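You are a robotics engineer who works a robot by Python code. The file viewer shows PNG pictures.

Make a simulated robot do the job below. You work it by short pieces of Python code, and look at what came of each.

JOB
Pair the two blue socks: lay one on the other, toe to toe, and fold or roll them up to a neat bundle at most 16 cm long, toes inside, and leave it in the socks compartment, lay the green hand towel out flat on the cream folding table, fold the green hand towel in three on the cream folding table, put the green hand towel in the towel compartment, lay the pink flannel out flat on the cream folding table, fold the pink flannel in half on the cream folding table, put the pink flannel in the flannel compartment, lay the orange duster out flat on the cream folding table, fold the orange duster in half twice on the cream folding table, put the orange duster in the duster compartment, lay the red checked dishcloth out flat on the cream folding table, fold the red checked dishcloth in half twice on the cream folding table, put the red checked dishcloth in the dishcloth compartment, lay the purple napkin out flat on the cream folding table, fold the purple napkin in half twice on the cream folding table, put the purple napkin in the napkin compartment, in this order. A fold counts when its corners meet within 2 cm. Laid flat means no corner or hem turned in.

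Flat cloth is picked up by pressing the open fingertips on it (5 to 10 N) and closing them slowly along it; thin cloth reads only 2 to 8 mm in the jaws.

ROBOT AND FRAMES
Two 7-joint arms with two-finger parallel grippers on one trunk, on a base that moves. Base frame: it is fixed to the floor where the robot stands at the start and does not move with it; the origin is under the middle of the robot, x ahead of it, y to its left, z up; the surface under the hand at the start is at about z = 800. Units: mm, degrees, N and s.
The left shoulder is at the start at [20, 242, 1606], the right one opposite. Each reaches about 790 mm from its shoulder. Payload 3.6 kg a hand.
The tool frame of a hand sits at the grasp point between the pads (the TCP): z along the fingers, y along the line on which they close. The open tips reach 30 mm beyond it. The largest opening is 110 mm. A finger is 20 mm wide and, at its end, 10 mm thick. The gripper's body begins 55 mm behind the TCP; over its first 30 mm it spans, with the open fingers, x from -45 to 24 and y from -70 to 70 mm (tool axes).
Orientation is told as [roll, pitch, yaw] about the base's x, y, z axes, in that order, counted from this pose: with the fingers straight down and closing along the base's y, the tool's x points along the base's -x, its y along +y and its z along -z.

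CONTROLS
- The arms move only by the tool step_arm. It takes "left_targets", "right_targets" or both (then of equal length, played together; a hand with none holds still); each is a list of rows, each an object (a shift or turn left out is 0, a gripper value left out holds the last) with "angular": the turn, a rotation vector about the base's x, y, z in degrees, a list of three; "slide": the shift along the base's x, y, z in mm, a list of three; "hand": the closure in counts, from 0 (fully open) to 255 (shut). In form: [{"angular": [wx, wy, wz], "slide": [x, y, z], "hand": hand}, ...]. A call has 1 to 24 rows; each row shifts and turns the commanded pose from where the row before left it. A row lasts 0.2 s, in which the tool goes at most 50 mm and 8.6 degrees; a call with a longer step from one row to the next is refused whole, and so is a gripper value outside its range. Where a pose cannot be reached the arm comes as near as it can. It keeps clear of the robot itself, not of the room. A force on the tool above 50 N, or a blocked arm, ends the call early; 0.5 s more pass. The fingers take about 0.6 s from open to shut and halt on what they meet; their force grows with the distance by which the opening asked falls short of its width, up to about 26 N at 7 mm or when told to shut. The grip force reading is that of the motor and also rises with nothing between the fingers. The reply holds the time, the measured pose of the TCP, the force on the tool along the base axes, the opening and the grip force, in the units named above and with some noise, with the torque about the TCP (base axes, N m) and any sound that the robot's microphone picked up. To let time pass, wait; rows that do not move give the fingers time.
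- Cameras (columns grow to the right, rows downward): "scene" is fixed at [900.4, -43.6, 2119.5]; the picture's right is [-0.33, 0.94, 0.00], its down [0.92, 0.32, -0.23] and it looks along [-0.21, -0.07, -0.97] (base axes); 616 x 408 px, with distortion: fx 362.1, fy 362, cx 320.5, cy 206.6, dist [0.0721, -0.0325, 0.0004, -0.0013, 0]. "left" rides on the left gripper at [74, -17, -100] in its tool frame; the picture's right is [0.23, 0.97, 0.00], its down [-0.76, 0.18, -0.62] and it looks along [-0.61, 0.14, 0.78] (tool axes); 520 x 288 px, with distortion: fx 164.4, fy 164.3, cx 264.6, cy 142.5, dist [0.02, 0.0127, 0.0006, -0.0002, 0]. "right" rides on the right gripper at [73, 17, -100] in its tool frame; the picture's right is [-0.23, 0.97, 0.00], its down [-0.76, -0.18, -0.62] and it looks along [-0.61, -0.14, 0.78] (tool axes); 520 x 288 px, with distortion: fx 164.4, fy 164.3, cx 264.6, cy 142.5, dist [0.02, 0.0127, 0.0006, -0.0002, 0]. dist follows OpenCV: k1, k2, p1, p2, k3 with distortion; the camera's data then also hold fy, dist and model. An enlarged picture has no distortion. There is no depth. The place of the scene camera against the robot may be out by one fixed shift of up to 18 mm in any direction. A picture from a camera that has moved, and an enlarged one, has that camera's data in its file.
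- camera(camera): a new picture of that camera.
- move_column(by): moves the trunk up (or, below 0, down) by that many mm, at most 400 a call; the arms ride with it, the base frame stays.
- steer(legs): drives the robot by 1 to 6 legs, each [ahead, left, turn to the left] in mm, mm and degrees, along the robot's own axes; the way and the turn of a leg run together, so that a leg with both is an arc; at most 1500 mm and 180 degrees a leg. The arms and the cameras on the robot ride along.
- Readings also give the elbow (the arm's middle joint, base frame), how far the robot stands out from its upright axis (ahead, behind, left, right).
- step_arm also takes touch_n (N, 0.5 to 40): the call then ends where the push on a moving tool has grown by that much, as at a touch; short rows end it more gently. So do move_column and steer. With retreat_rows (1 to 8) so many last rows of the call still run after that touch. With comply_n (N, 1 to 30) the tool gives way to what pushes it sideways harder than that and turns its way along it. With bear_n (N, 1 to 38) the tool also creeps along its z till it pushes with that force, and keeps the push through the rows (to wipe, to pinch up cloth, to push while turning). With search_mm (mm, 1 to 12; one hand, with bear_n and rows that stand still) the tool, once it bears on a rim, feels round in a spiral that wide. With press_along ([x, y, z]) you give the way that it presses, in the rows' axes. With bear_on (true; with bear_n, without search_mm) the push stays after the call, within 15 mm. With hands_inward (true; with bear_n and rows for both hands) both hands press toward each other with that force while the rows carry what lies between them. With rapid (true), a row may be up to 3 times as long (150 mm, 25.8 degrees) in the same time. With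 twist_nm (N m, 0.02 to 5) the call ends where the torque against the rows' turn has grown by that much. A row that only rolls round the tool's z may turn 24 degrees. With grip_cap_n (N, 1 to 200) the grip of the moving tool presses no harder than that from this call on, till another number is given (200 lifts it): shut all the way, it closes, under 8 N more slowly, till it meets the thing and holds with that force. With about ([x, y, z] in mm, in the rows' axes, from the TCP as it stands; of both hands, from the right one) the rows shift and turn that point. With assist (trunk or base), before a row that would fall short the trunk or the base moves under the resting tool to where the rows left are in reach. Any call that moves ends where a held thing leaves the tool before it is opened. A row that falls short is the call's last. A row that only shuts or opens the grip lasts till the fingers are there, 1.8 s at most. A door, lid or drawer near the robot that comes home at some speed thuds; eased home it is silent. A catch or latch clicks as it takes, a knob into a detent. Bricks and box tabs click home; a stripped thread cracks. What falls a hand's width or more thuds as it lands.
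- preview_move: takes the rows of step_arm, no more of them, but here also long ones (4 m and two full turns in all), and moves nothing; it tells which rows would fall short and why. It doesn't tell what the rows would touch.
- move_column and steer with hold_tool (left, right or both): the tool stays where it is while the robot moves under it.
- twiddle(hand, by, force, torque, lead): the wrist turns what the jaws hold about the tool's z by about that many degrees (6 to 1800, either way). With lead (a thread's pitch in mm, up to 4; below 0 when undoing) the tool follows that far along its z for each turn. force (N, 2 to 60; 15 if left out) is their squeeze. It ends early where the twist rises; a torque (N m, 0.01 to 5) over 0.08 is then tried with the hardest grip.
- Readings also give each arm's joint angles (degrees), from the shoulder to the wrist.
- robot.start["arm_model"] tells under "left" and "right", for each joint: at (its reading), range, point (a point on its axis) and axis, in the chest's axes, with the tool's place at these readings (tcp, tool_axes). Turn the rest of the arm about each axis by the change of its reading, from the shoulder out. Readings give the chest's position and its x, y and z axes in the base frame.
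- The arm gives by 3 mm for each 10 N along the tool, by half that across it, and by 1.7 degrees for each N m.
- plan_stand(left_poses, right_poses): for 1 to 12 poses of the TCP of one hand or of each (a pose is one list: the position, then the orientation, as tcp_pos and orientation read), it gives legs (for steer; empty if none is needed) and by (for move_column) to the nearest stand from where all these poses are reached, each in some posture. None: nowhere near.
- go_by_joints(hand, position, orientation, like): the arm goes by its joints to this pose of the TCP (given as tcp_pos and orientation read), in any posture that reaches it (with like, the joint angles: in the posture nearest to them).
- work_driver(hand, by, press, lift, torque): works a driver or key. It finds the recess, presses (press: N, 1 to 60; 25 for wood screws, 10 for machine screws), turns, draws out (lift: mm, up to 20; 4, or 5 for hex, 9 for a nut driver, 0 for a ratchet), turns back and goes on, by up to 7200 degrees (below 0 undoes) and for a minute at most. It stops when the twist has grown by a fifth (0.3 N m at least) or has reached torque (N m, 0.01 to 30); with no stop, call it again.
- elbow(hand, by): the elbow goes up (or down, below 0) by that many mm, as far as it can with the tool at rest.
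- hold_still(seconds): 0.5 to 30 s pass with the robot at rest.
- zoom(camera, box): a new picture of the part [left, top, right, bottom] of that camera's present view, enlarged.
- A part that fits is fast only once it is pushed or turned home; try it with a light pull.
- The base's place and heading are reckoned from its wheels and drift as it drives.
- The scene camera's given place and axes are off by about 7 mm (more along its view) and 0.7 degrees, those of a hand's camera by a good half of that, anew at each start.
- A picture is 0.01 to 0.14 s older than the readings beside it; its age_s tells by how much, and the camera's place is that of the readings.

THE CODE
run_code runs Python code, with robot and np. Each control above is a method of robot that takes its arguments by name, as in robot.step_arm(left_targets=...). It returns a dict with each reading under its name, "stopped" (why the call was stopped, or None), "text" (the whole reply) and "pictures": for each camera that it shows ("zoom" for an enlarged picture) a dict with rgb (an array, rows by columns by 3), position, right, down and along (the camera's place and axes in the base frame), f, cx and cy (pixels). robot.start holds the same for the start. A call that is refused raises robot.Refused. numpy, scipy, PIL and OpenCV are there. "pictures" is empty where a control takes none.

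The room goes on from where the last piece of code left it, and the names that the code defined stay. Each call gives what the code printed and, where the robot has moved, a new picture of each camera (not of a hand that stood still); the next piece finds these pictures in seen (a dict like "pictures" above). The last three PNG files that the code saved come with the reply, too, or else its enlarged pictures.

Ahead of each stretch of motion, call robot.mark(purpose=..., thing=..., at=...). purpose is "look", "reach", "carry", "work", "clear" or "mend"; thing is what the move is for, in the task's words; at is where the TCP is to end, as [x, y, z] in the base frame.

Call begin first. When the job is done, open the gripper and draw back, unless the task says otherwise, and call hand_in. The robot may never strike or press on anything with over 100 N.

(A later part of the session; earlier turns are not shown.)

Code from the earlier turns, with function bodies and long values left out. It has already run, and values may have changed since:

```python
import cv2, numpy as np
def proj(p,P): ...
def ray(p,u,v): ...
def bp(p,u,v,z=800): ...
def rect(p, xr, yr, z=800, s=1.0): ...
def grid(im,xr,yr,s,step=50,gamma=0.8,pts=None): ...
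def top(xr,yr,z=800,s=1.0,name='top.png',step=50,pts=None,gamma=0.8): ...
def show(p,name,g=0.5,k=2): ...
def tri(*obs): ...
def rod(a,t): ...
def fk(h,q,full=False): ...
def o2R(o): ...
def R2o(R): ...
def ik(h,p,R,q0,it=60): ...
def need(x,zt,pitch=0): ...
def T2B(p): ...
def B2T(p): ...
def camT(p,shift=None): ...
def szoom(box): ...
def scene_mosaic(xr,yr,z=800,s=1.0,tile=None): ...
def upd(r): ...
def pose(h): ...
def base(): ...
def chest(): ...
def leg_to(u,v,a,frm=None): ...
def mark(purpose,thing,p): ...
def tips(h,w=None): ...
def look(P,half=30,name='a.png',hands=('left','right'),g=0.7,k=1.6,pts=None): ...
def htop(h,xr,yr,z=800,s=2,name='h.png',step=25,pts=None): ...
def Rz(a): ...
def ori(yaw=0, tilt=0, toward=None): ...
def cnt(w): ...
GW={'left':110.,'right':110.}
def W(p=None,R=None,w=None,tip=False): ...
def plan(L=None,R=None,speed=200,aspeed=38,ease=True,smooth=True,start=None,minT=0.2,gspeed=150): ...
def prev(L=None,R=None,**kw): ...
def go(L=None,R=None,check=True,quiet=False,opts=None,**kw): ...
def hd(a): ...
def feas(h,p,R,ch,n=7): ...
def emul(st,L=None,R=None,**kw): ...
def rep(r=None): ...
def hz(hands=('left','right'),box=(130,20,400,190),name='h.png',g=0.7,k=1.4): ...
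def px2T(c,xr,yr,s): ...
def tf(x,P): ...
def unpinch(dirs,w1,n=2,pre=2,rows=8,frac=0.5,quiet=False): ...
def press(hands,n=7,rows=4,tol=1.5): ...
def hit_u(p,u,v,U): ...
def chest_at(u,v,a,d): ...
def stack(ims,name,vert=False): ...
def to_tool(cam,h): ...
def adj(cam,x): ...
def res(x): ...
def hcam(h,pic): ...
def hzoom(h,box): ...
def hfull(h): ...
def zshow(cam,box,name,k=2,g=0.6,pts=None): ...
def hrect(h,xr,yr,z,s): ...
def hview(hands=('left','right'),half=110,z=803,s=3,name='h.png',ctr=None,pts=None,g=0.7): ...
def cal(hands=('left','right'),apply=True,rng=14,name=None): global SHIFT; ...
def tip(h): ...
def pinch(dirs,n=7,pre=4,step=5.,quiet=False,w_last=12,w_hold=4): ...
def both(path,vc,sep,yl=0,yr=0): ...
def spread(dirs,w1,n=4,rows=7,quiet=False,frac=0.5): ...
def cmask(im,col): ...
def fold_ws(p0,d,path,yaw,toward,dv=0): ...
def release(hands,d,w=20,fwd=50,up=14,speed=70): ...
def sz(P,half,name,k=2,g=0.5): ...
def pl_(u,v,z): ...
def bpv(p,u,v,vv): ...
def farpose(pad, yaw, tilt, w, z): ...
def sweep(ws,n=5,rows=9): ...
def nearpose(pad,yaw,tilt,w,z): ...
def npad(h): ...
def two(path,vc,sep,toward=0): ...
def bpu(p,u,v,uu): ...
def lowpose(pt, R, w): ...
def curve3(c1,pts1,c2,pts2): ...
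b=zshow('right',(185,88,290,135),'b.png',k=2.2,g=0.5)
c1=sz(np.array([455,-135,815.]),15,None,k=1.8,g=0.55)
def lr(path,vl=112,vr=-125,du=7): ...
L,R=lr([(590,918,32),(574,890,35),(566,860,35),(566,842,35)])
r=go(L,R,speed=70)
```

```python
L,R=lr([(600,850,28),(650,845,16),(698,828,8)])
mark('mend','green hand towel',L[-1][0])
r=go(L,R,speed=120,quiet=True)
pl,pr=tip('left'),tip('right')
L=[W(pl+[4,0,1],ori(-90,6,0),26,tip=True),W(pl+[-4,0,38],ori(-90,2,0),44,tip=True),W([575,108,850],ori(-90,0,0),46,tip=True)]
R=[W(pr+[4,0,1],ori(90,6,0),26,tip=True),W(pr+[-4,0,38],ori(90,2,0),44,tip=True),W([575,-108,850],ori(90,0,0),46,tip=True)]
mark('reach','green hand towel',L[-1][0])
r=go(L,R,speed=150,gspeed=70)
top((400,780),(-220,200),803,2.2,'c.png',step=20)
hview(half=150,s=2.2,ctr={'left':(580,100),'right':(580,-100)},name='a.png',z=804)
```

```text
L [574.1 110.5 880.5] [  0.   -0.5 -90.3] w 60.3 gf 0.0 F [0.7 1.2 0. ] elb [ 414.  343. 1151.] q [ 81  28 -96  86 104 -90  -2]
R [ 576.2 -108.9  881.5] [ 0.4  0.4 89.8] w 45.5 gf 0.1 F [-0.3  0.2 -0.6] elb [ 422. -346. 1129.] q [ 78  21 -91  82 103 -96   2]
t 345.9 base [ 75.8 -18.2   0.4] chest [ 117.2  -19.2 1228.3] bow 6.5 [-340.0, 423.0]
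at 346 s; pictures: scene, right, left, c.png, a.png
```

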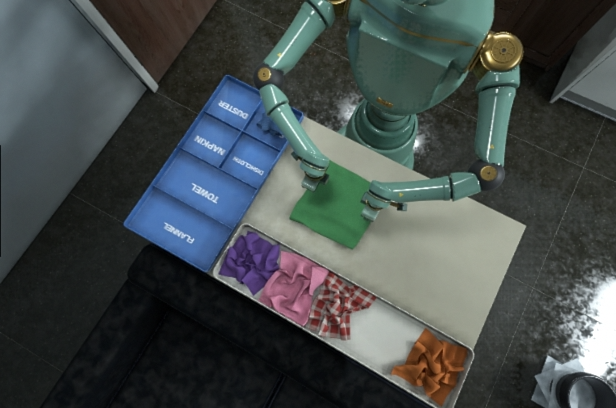

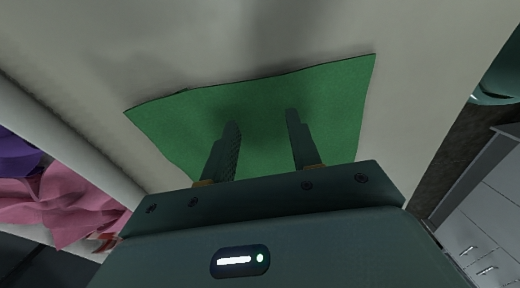

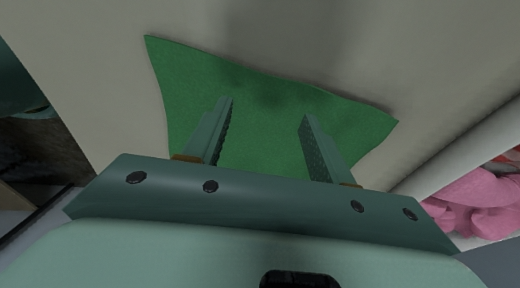

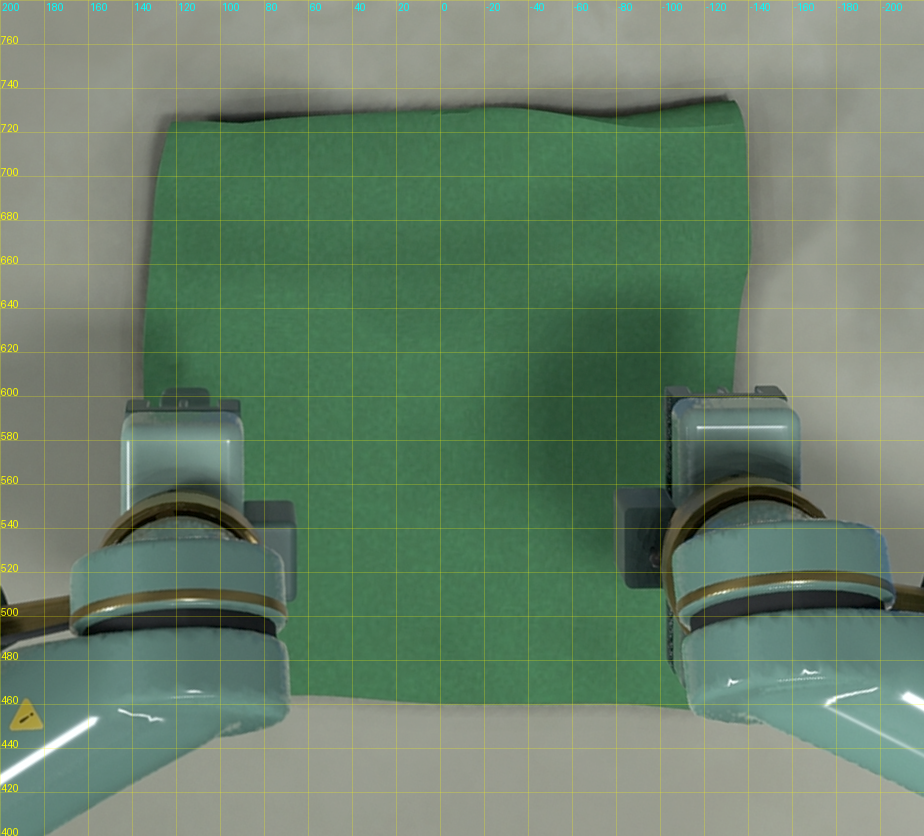

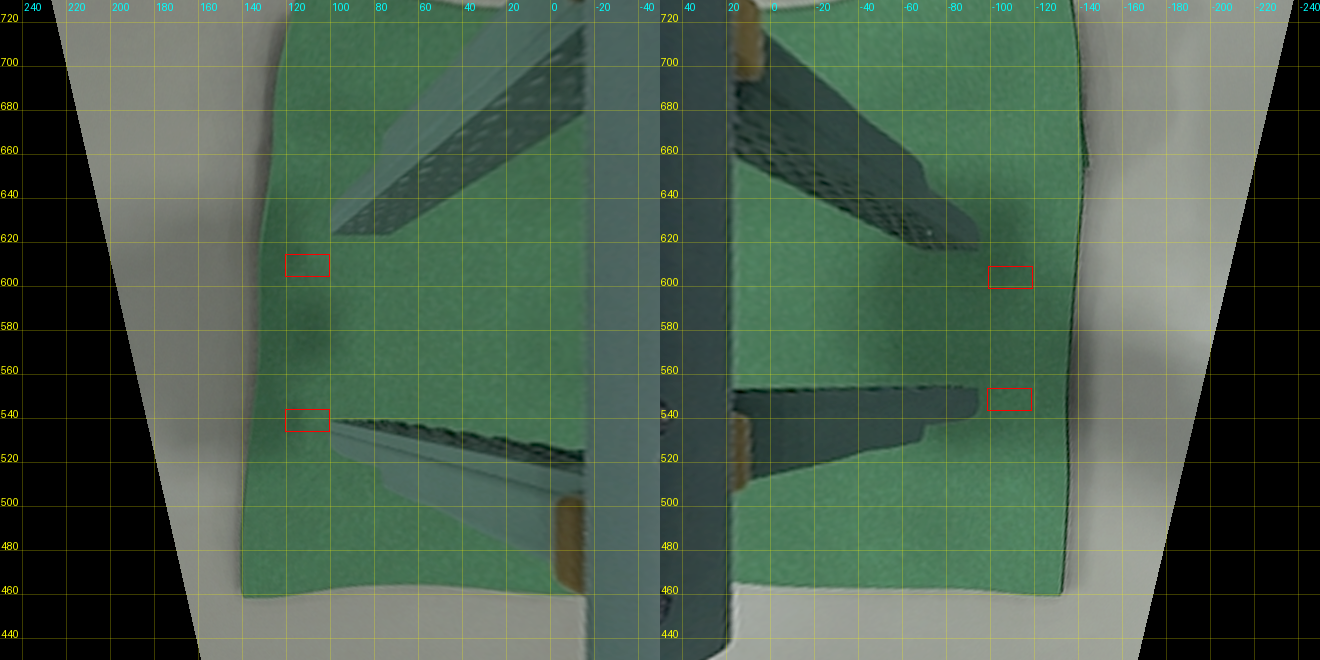

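```python
L=[W([590,113,820],ori(-92),46,tip=True),W([590,113,805],ori(-92),46,tip=True)]
R=[W([590.5,-117,820],ori(88),46,tip=True),W([590.5,-117,805],ori(88),46,tip=True)]
mark('reach','green hand towel',L[-1][0])
r=go(L,R,speed=[90,50],quiet=True)
press(('left','right'),n=8);rep()
hview(half=150,s=2.2,ctr={'left':(590,100),'right':(590,-100)},name='a.png',z=804)
hz(name='h.png',box=(130,50,400,170),g=0.55)
```

```text
L [589.3 112.9 833.8] [  0.6   0.4 -91.6] w 45.8 gf 0.1 F [-1.4  2.1  8.1] elb [ 414.  323. 1119.] q [ 76  24 -96  76  99 -86 -10]
R [ 589.  -117.1  834.7] [-0.2 -0.1 88. ] w 45.5 gf 0.0 F [-1.1 -1.2  7. ] elb [ 413. -334. 1101.] q [ 73  19 -90  73  97 -90  -4]
t 348.4 base [ 75.8 -18.2   0.4] chest [ 116.2  -18.6 1226.3] bow 6.5 [-340.0, 423.0]
at 348 s; pictures: scene, right, left, a.png, h.png
```

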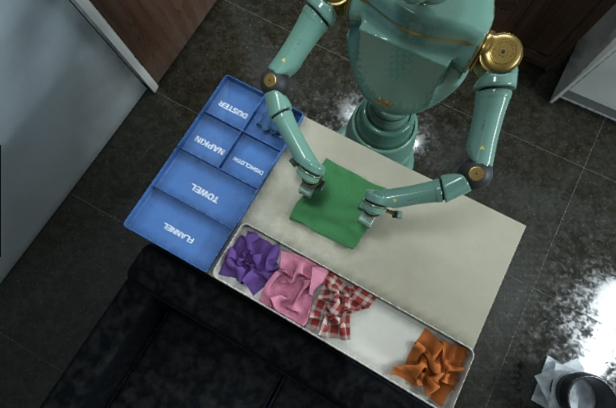

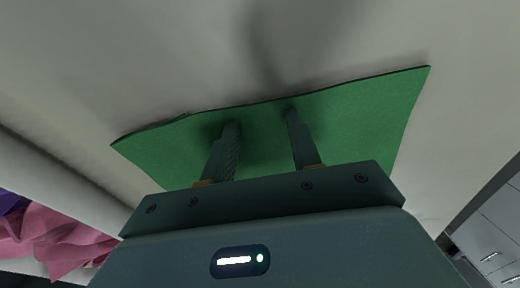

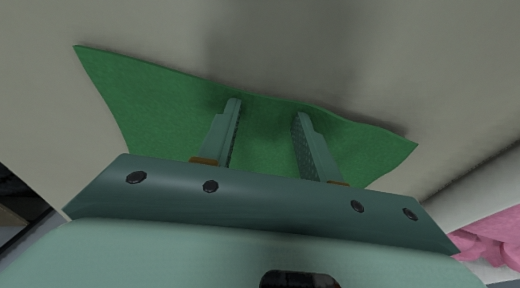

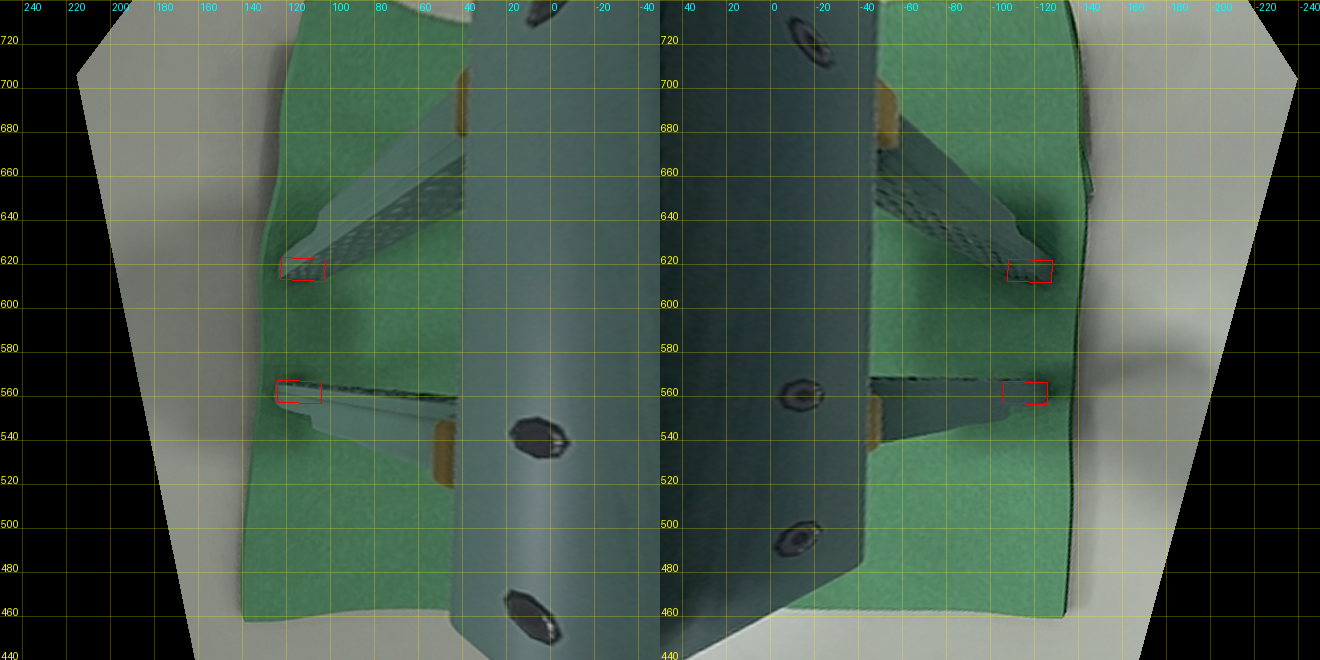

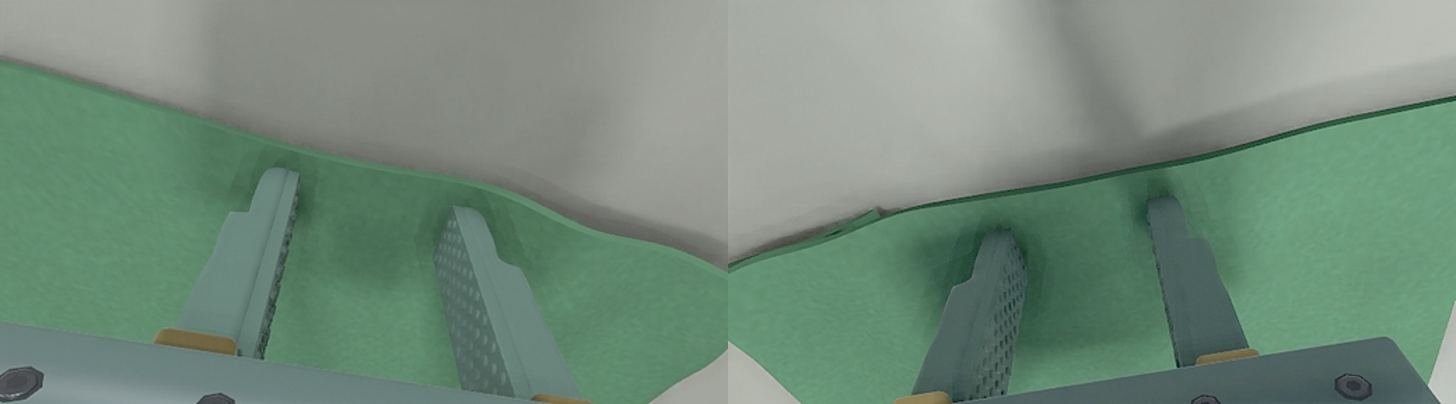

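```python
mark('reach','green hand towel',(589,113,834))
r=pinch({'left':None,'right':None},n=8.5,pre=1,step=4)
hview(half=150,s=2.2,ctr={'left':(590,100),'right':(590,-100)},name='a.png',z=804)
hz(name='h.png',box=(180,70,350,160),g=0.55)
```

```text
STOPPED: stopped in row 10 (left hand): the held thing left the tool; the commanded pose is now the measured one
L [589.3 111.  834.1] [  0.3  -0.1 -91.9] w 11.8 gf 1.2 F [ 0.6 -1.5  2.2] elb [ 412.  325. 1119.] q [ 76  24 -95  76  99 -86 -11]
R [ 590.2 -115.1  835.2] [-0.1 -0.5 88. ] w 11.4 gf 0.1 F [0.3 1.  2.3] elb [ 413. -334. 1101.] q [ 73  19 -90  73  97 -90  -4]
t 352.5 base [ 75.9 -18.3   0.4] chest [ 116.1  -17.9 1226.4] bow 6.5 [-341.0, 422.0]
at 352 s; pictures: scene, right, left, a.png, h.png
```

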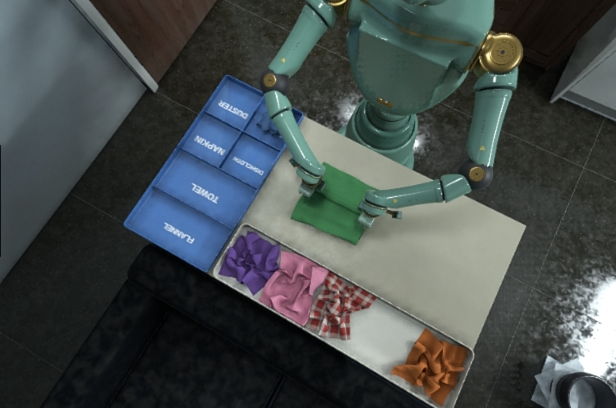

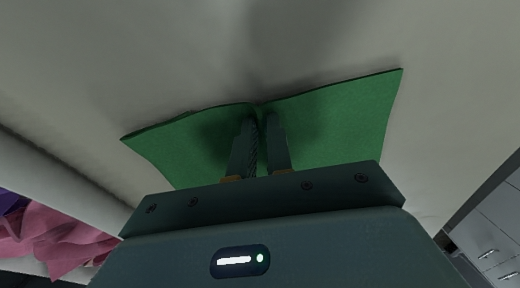

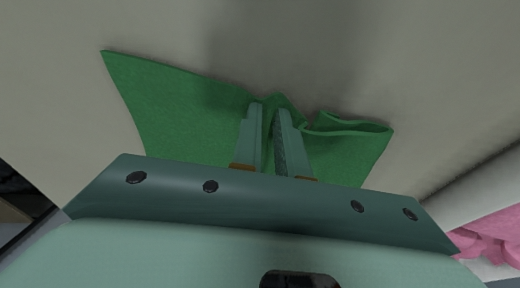

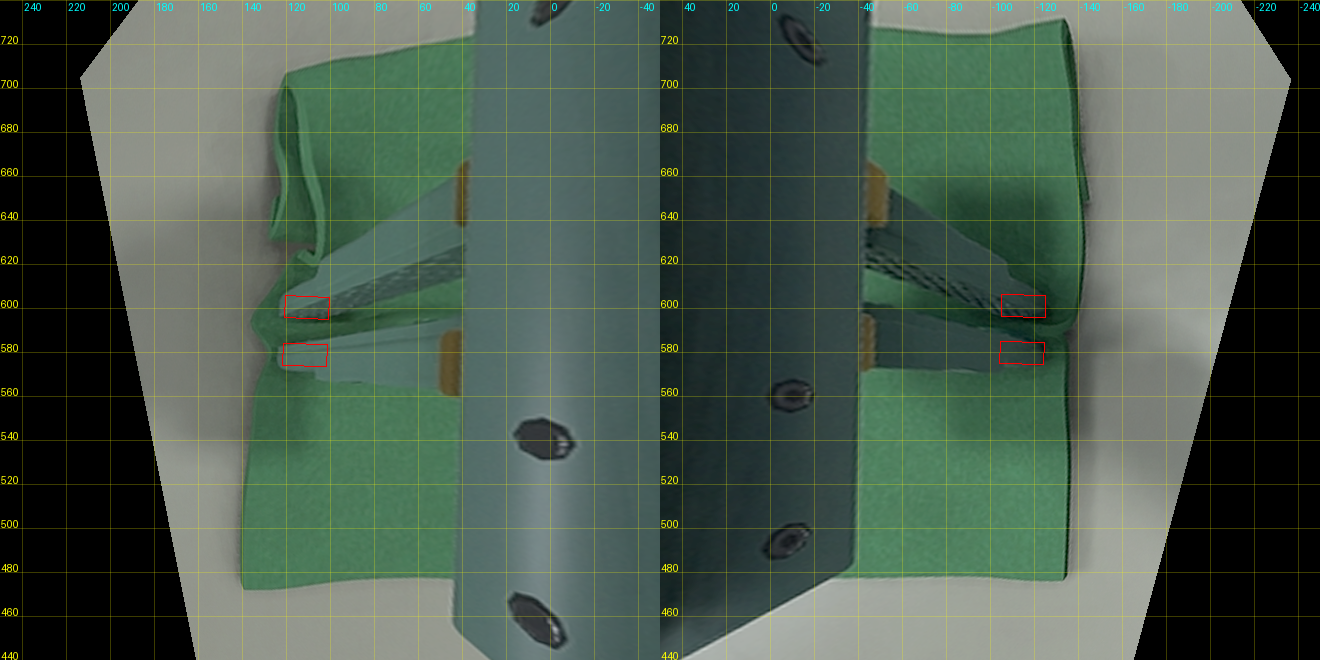

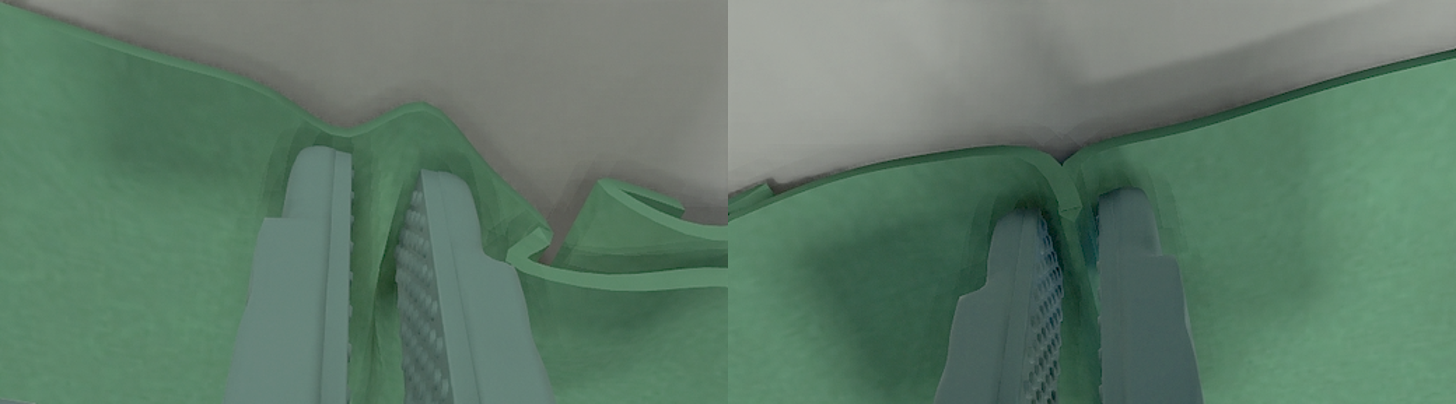

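```python
GW['left']=11.8;GW['right']=11.4
mark('mend','green hand towel',(589,119,834))
rows=6
a_={'left_targets':[{'hand':cnt(12+(50-12)*(i+1)/rows),'slide':[0,0,0]} for i in range(rows)],'right_targets':[{'hand':255,'slide':[0,0,0]} for i in range(rows)]}
r=upd(robot.step_arm(**a_,bear_n=6));GW['left']=50;GW['right']=0;rep(r)
hview(('left',),half=150,s=3,ctr={'left':(590,100),'right':(590,-100)},name='a.png',z=804)
hz(name='h.png',box=(160,60,370,170),g=0.55)
```

```text
L [589.8 112.5 833. ] [  0.6  -0.3 -91.6] w 48.5 gf 0.0 F [ 2.3 -0.   5.4] elb [ 412.  325. 1119.] q [ 76  24 -95  76  99 -86 -11]
R [ 589.1 -115.7  832.8] [-0.2 -0.5 88. ] w 4.5 gf 25.8 F [0.5 0.6 5.9] elb [ 413. -334. 1101.] q [ 73  19 -90  73  97 -90  -4]
t 354.2 base [ 75.9 -18.2   0.4] chest [ 116.   -17.8 1226.5] bow 6.5 [-341.0, 422.0]
at 354 s; pictures: scene, right, left, a.png, h.png
```

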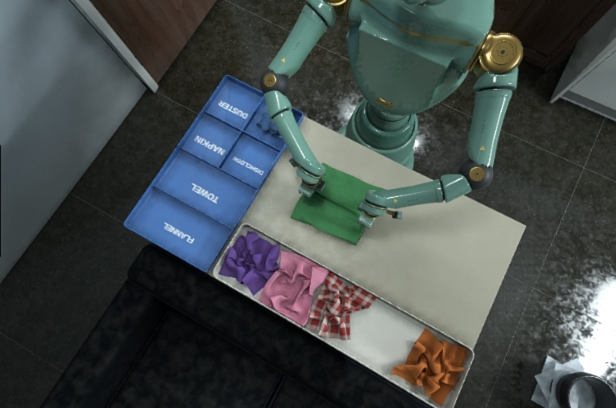

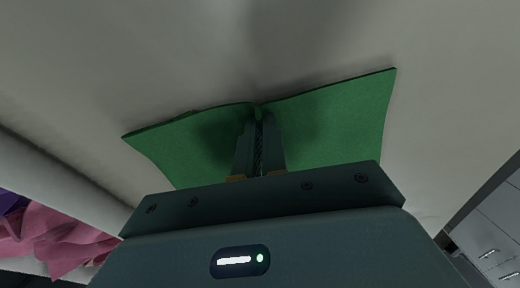

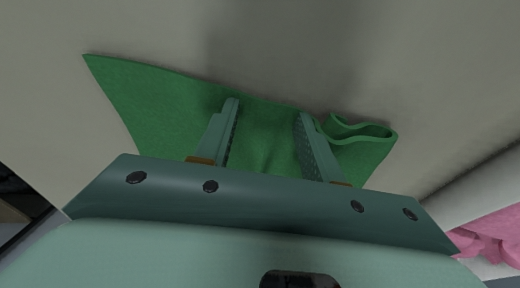

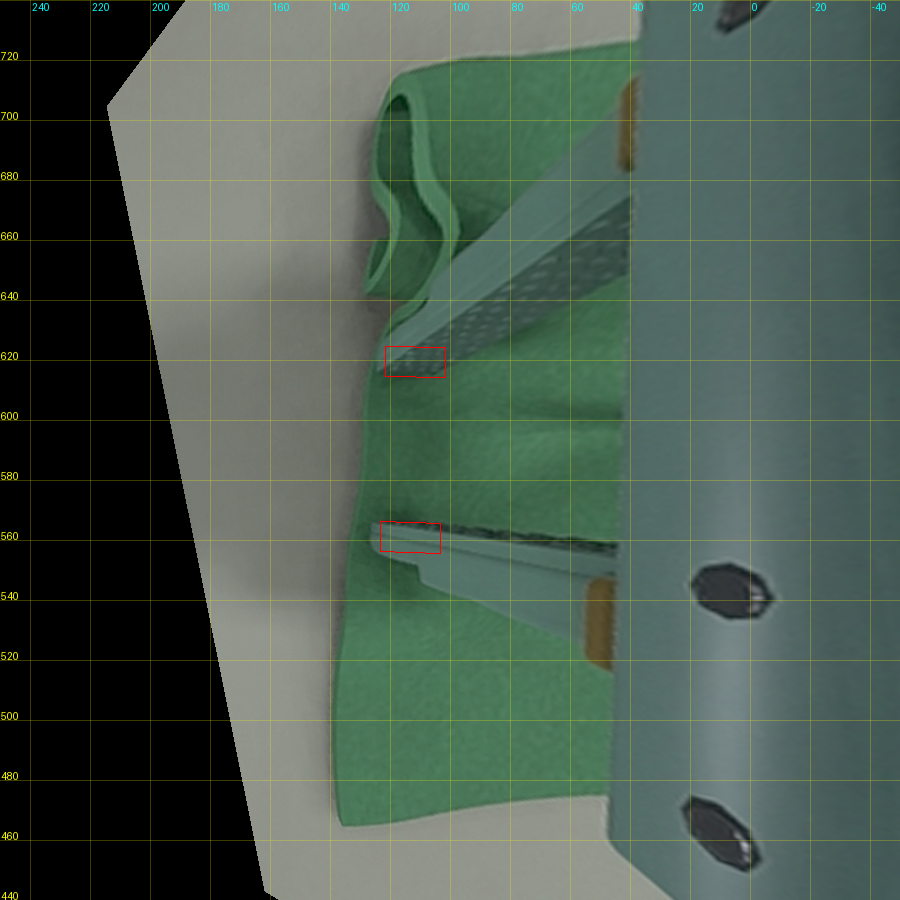

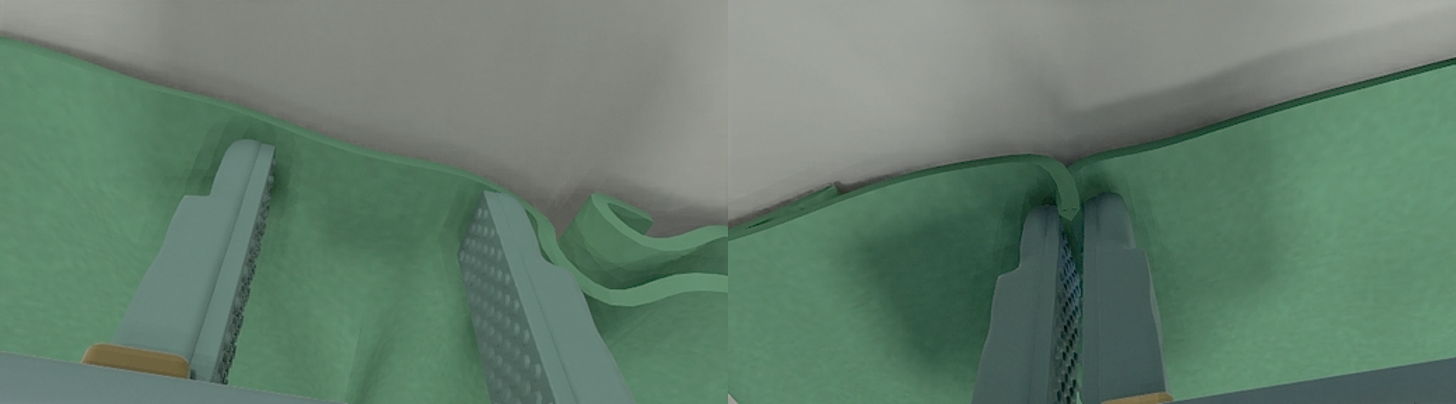

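```python
mark('reach','green hand towel',(612,112,834))
r=pinch({'left':hd(-2)},n=8,pre=2,step=4)
hview(('left',),half=150,s=3,ctr={'left':(590,100),'right':(590,-100)},name='a.png',z=804)
hz(name='h.png',box=(180,70,350,160),g=0.55)
```

```text
L [612.5 110.7 834.1] [  0.3   0.1 -91.8] w 4.6 gf 26.3 F [-2.   0.6  8.4] elb [ 419.  304. 1118.] q [ 76  20 -94  68 100 -86 -16]
R [ 588.9 -115.7  832.9] [-0.2 -0.5 88. ] w 4.5 gf 25.8 F [1.7 1.1 4.7] elb [ 416. -333. 1104.] q [ 73  19 -90  73  97 -90  -4]
t 357.4 base [ 75.8 -18.2   0.4] chest [ 115.9  -19.3 1228.1] bow 6.5 [-341.0, 422.0]
at 357 s; pictures: scene, left, a.png, h.png
```

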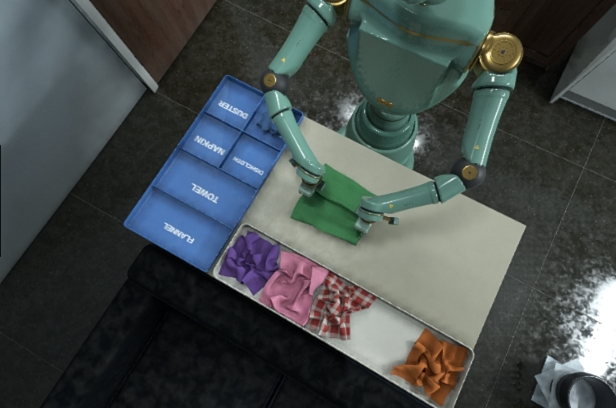

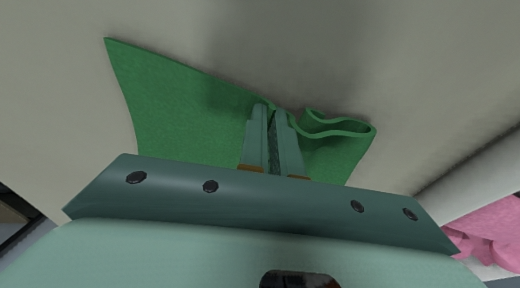

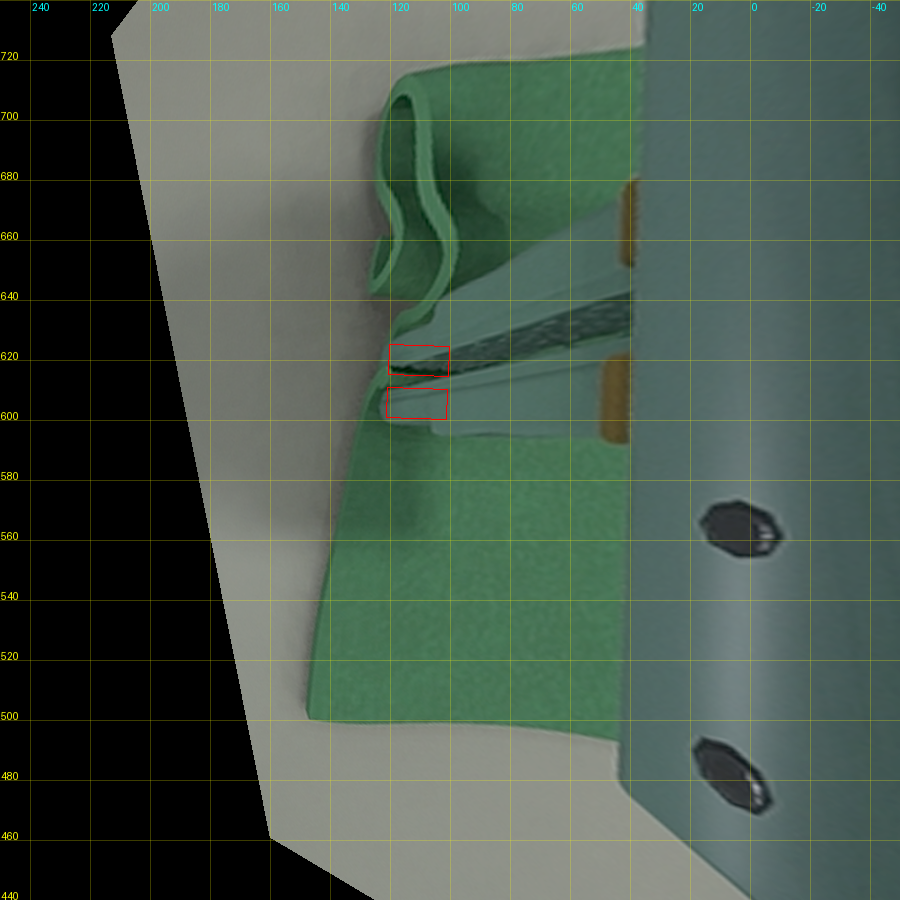

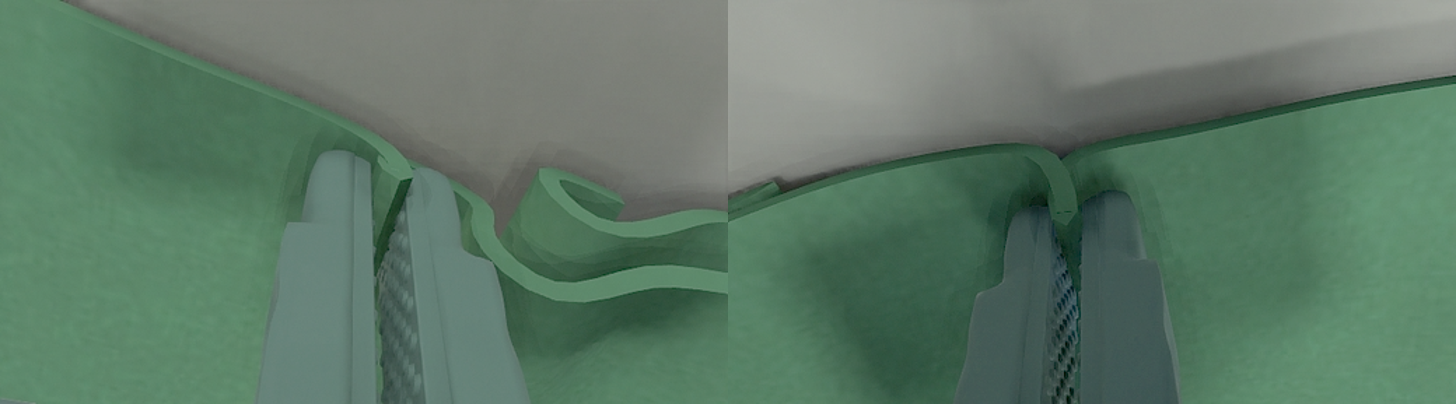

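```python
VC=-3
L,R=two([(604,860,0),(605,960,0),(600,1076,0)],VC,228)
L[0]=W([610,111,860],ori(-91),tip=True);R[0]=W([594,-116,860],ori(89),tip=True)
mark('work','green hand towel',L[-1][0])
r=go(L,R,speed=140)
a=zshow('left',(215,15,335,125),'a.png',k=1.3,g=0.6)
b=zshow('right',(205,30,315,130),'b.png',k=1.3,g=0.5)
c=sz(np.array([600,-5,930.]),46,'c.png',k=1.6,g=0.55)
```

```text
L [ 600.9  110.3 1102.9] [  0.2  -0.2 -89.9] w 4.6 gf 26.4 F [ 0.3 -0.6 -0.3] elb [ 422.  337. 1270.] q [ 106   27  -92   85  136 -114    6]
R [ 600.1 -116.7 1105.3] [ 0.   0.1 89.9] w 4.5 gf 26.3 F [-1.2 -0.7 -0.3] elb [ 433. -353. 1261.] q [ 104   22  -88   82  136 -118   10]
t 360.4 base [ 75.8 -18.2   0.4] chest [ 115.4  -19.3 1228.2] bow 6.5 [-341.0, 422.0]
at 362 s; pictures: scene, right, left, a.png, b.png, c.png
```

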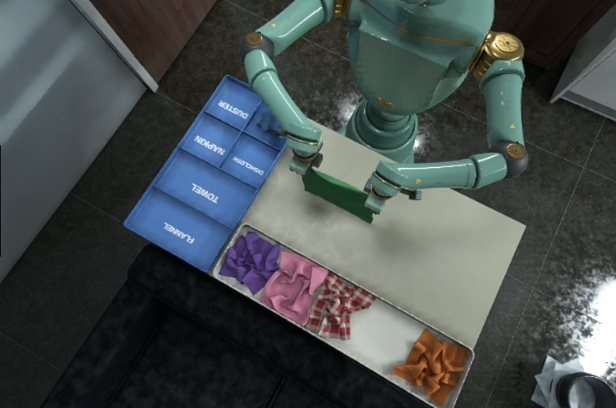

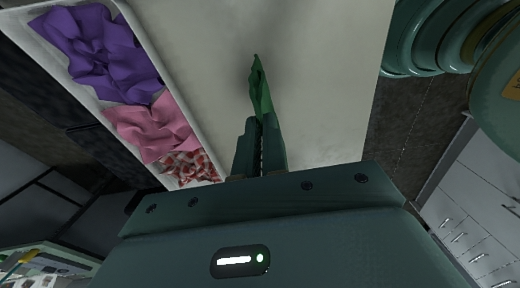

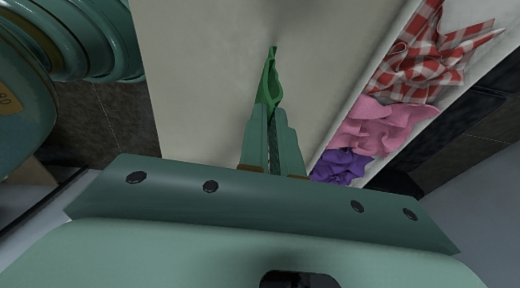

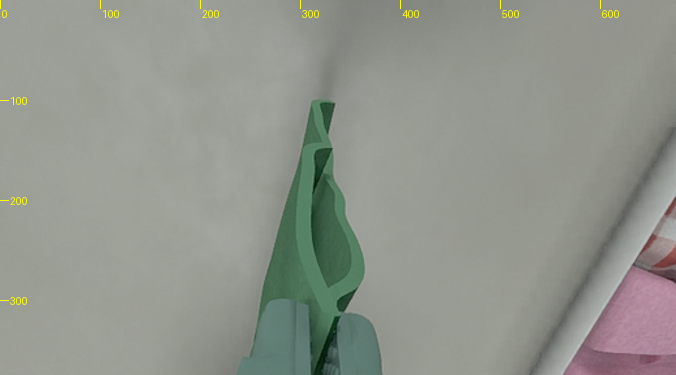

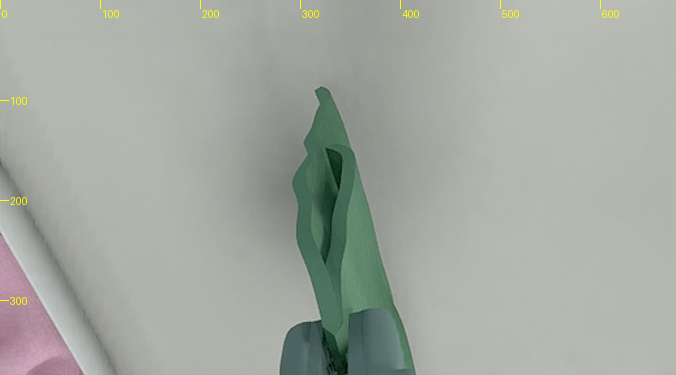

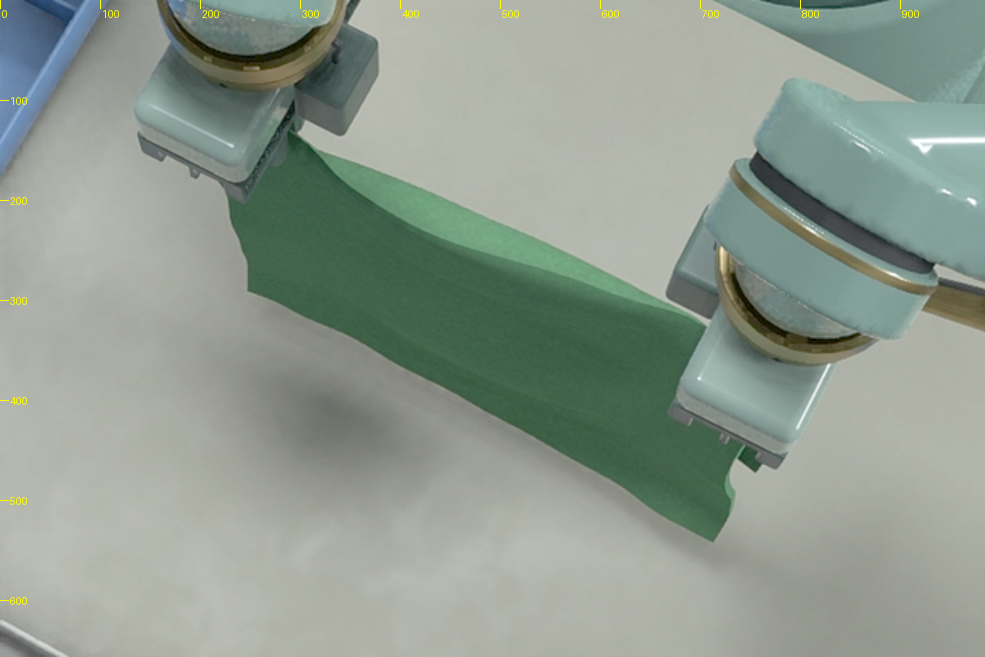

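```python
print(tri((a,334,102),(c,713,541)),tri((b,318,90),(c,248,291)),tri((a,312,147),(c,756,471)))
print(tip('left'),tip('right'))
```

```text
(array([614. , 134. , 819.7]), array([3.4, 3.4])) (array([ 615.2, -134.3,  829.4]), array([0.7, 0.7])) (array([600.2, 132.2, 937.1]), array([4.3, 4.3]))
[ 601.   110.2 1072.9] [ 600.1 -116.7 1075.3]
at 362 s; pictures: none, as the robot has not moved
```

```python
L,R=two([(584,1057,0),(548,1033,0),(500,988,0),(450,952,0),(405,946,0)],VC,228)
mark('work','green hand towel',L[-1][0])
r=go(L,R,speed=110)
hz(name='h.png',box=(100,0,450,200),g=0.6)
top((340,640),(-220,200),803,2.4,'c.png',step=20)
hview(half=110,s=3,ctr={'left':(480,100),'right':(480,-110)},name='a.png',z=804)
```

```text
L [404.7 110.3 976.9] [ -0.4   0.  -90.2] w 4.6 gf 25.9 F [1.4 0.4 1.1] elb [ 396.  399. 1212.] q [  94   39 -101  132  111  -99   34]
R [ 406.9 -116.4  973.7] [ 0.3  0.1 90.2] w 4.5 gf 26.0 F [ 0.4  0.6 -0.4] elb [ 413. -405. 1196.] q [  91   32  -98  128  112 -102   38]
t 366.4 base [ 75.8 -18.2   0.4] chest [ 115.4  -19.3 1228.2] bow 6.5 [-341.0, 422.0]
at 367 s; pictures: scene, right, left, h.png, c.png, a.png
```

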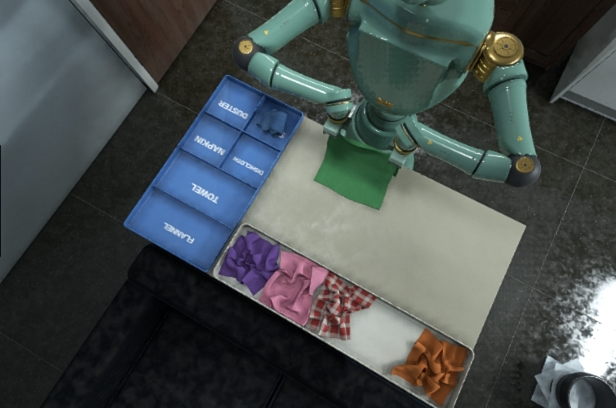

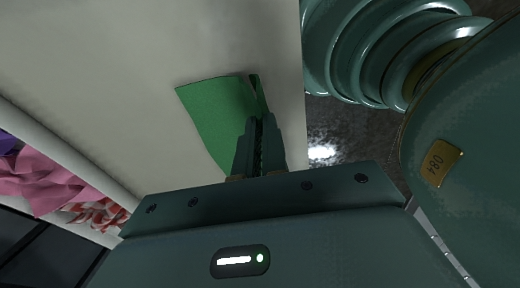

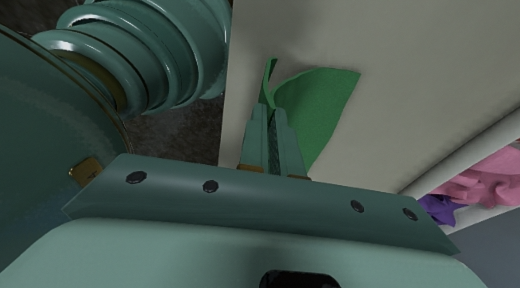

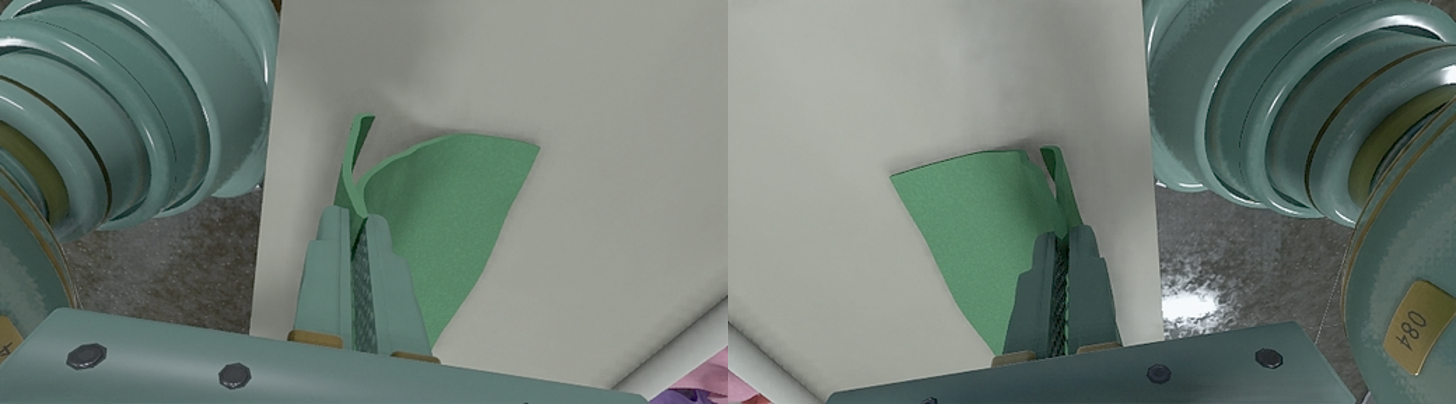

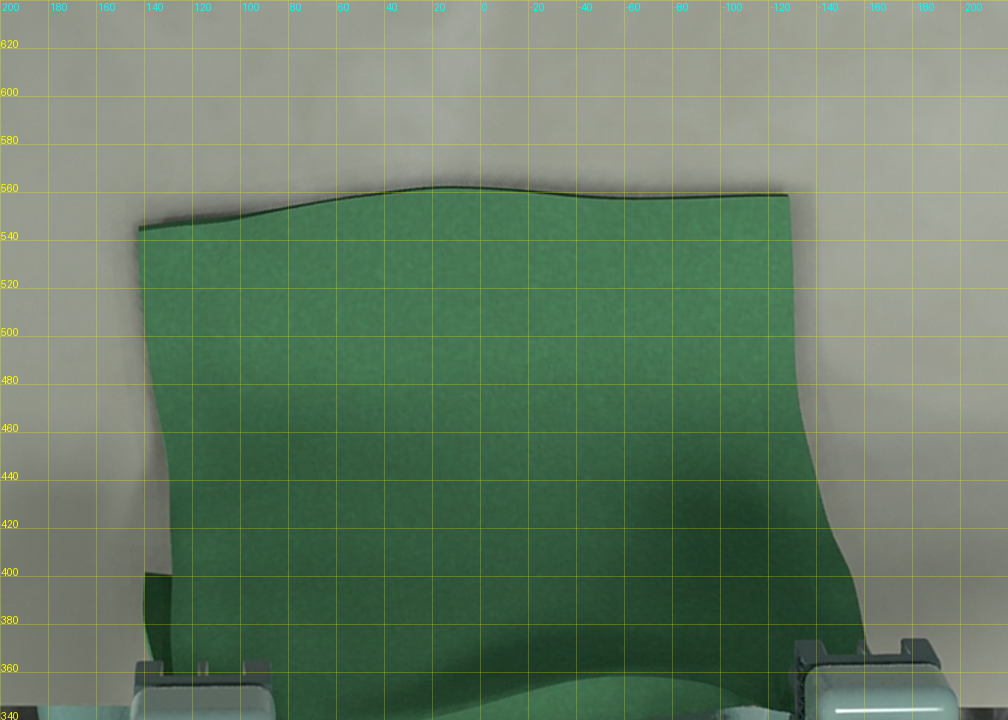

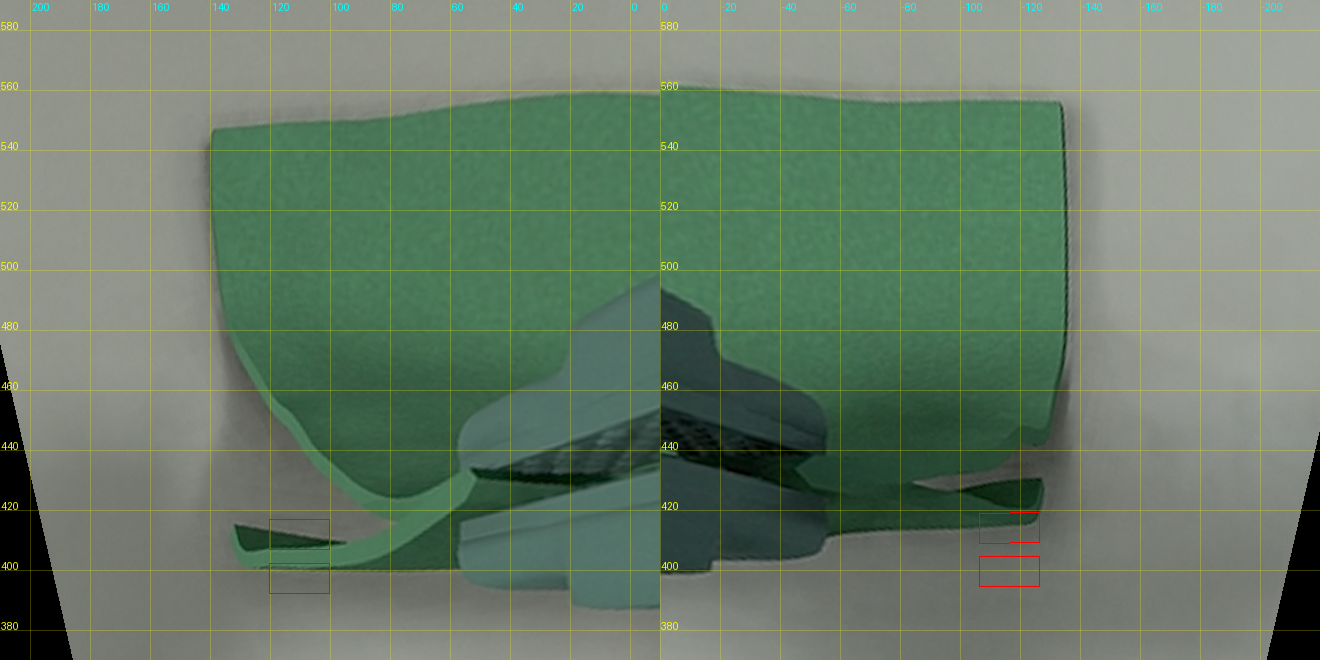

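```python
path=[(440,943,0),(478,932,5),(513,902,14),(535,860,23),(541,830,27),(541,816,28)]
L=[W([u-5*min(1,i/3),110.3+7*min(1,(i+1)/4),z],ori(-90,t,180),tip=True) for i,(u,z,t) in enumerate(path)]
R=[W([u+5*min(1,i/3),-116.4+6*min(1,(i+1)/4),z],ori(90,t,180),tip=True) for i,(u,z,t) in enumerate(path)]
print(prev(L,R))
mark('work','green hand towel',L[-1][0])
r=go(L,R,speed=[90,100,100,100,80,50])
top((380,620),(-180,180),815,3,'c.png',step=20)
a=zshow('left',(130,40,330,150),'a.png',k=1.6,g=0.55)
b=zshow('right',(210,50,400,155),'b.png',k=1.6,g=0.5)
```

```text
(7, 'every row is in reach')
L [550.  119.1 841.3] [-28.   -0.3 -89.9] w 4.6 gf 26.0 F [-1.1  0.2  1.5] elb [ 424.  281. 1118.] q [  77   16  -97   56  135 -110  -15]
R [ 558.3 -110.7  844.5] [27.7 -0.5 89.9] w 4.4 gf 25.8 F [-0.7  1.2  1. ] elb [ 426. -274. 1108.] q [  74    8  -92   47  133 -114  -13]
t 370.2 base [ 75.8 -18.2   0.4] chest [ 116.6  -18.9 1227.8] bow 6.5 [-341.0, 422.0]
at 370 s; pictures: scene, right, left, c.png, a.png, b.png
```

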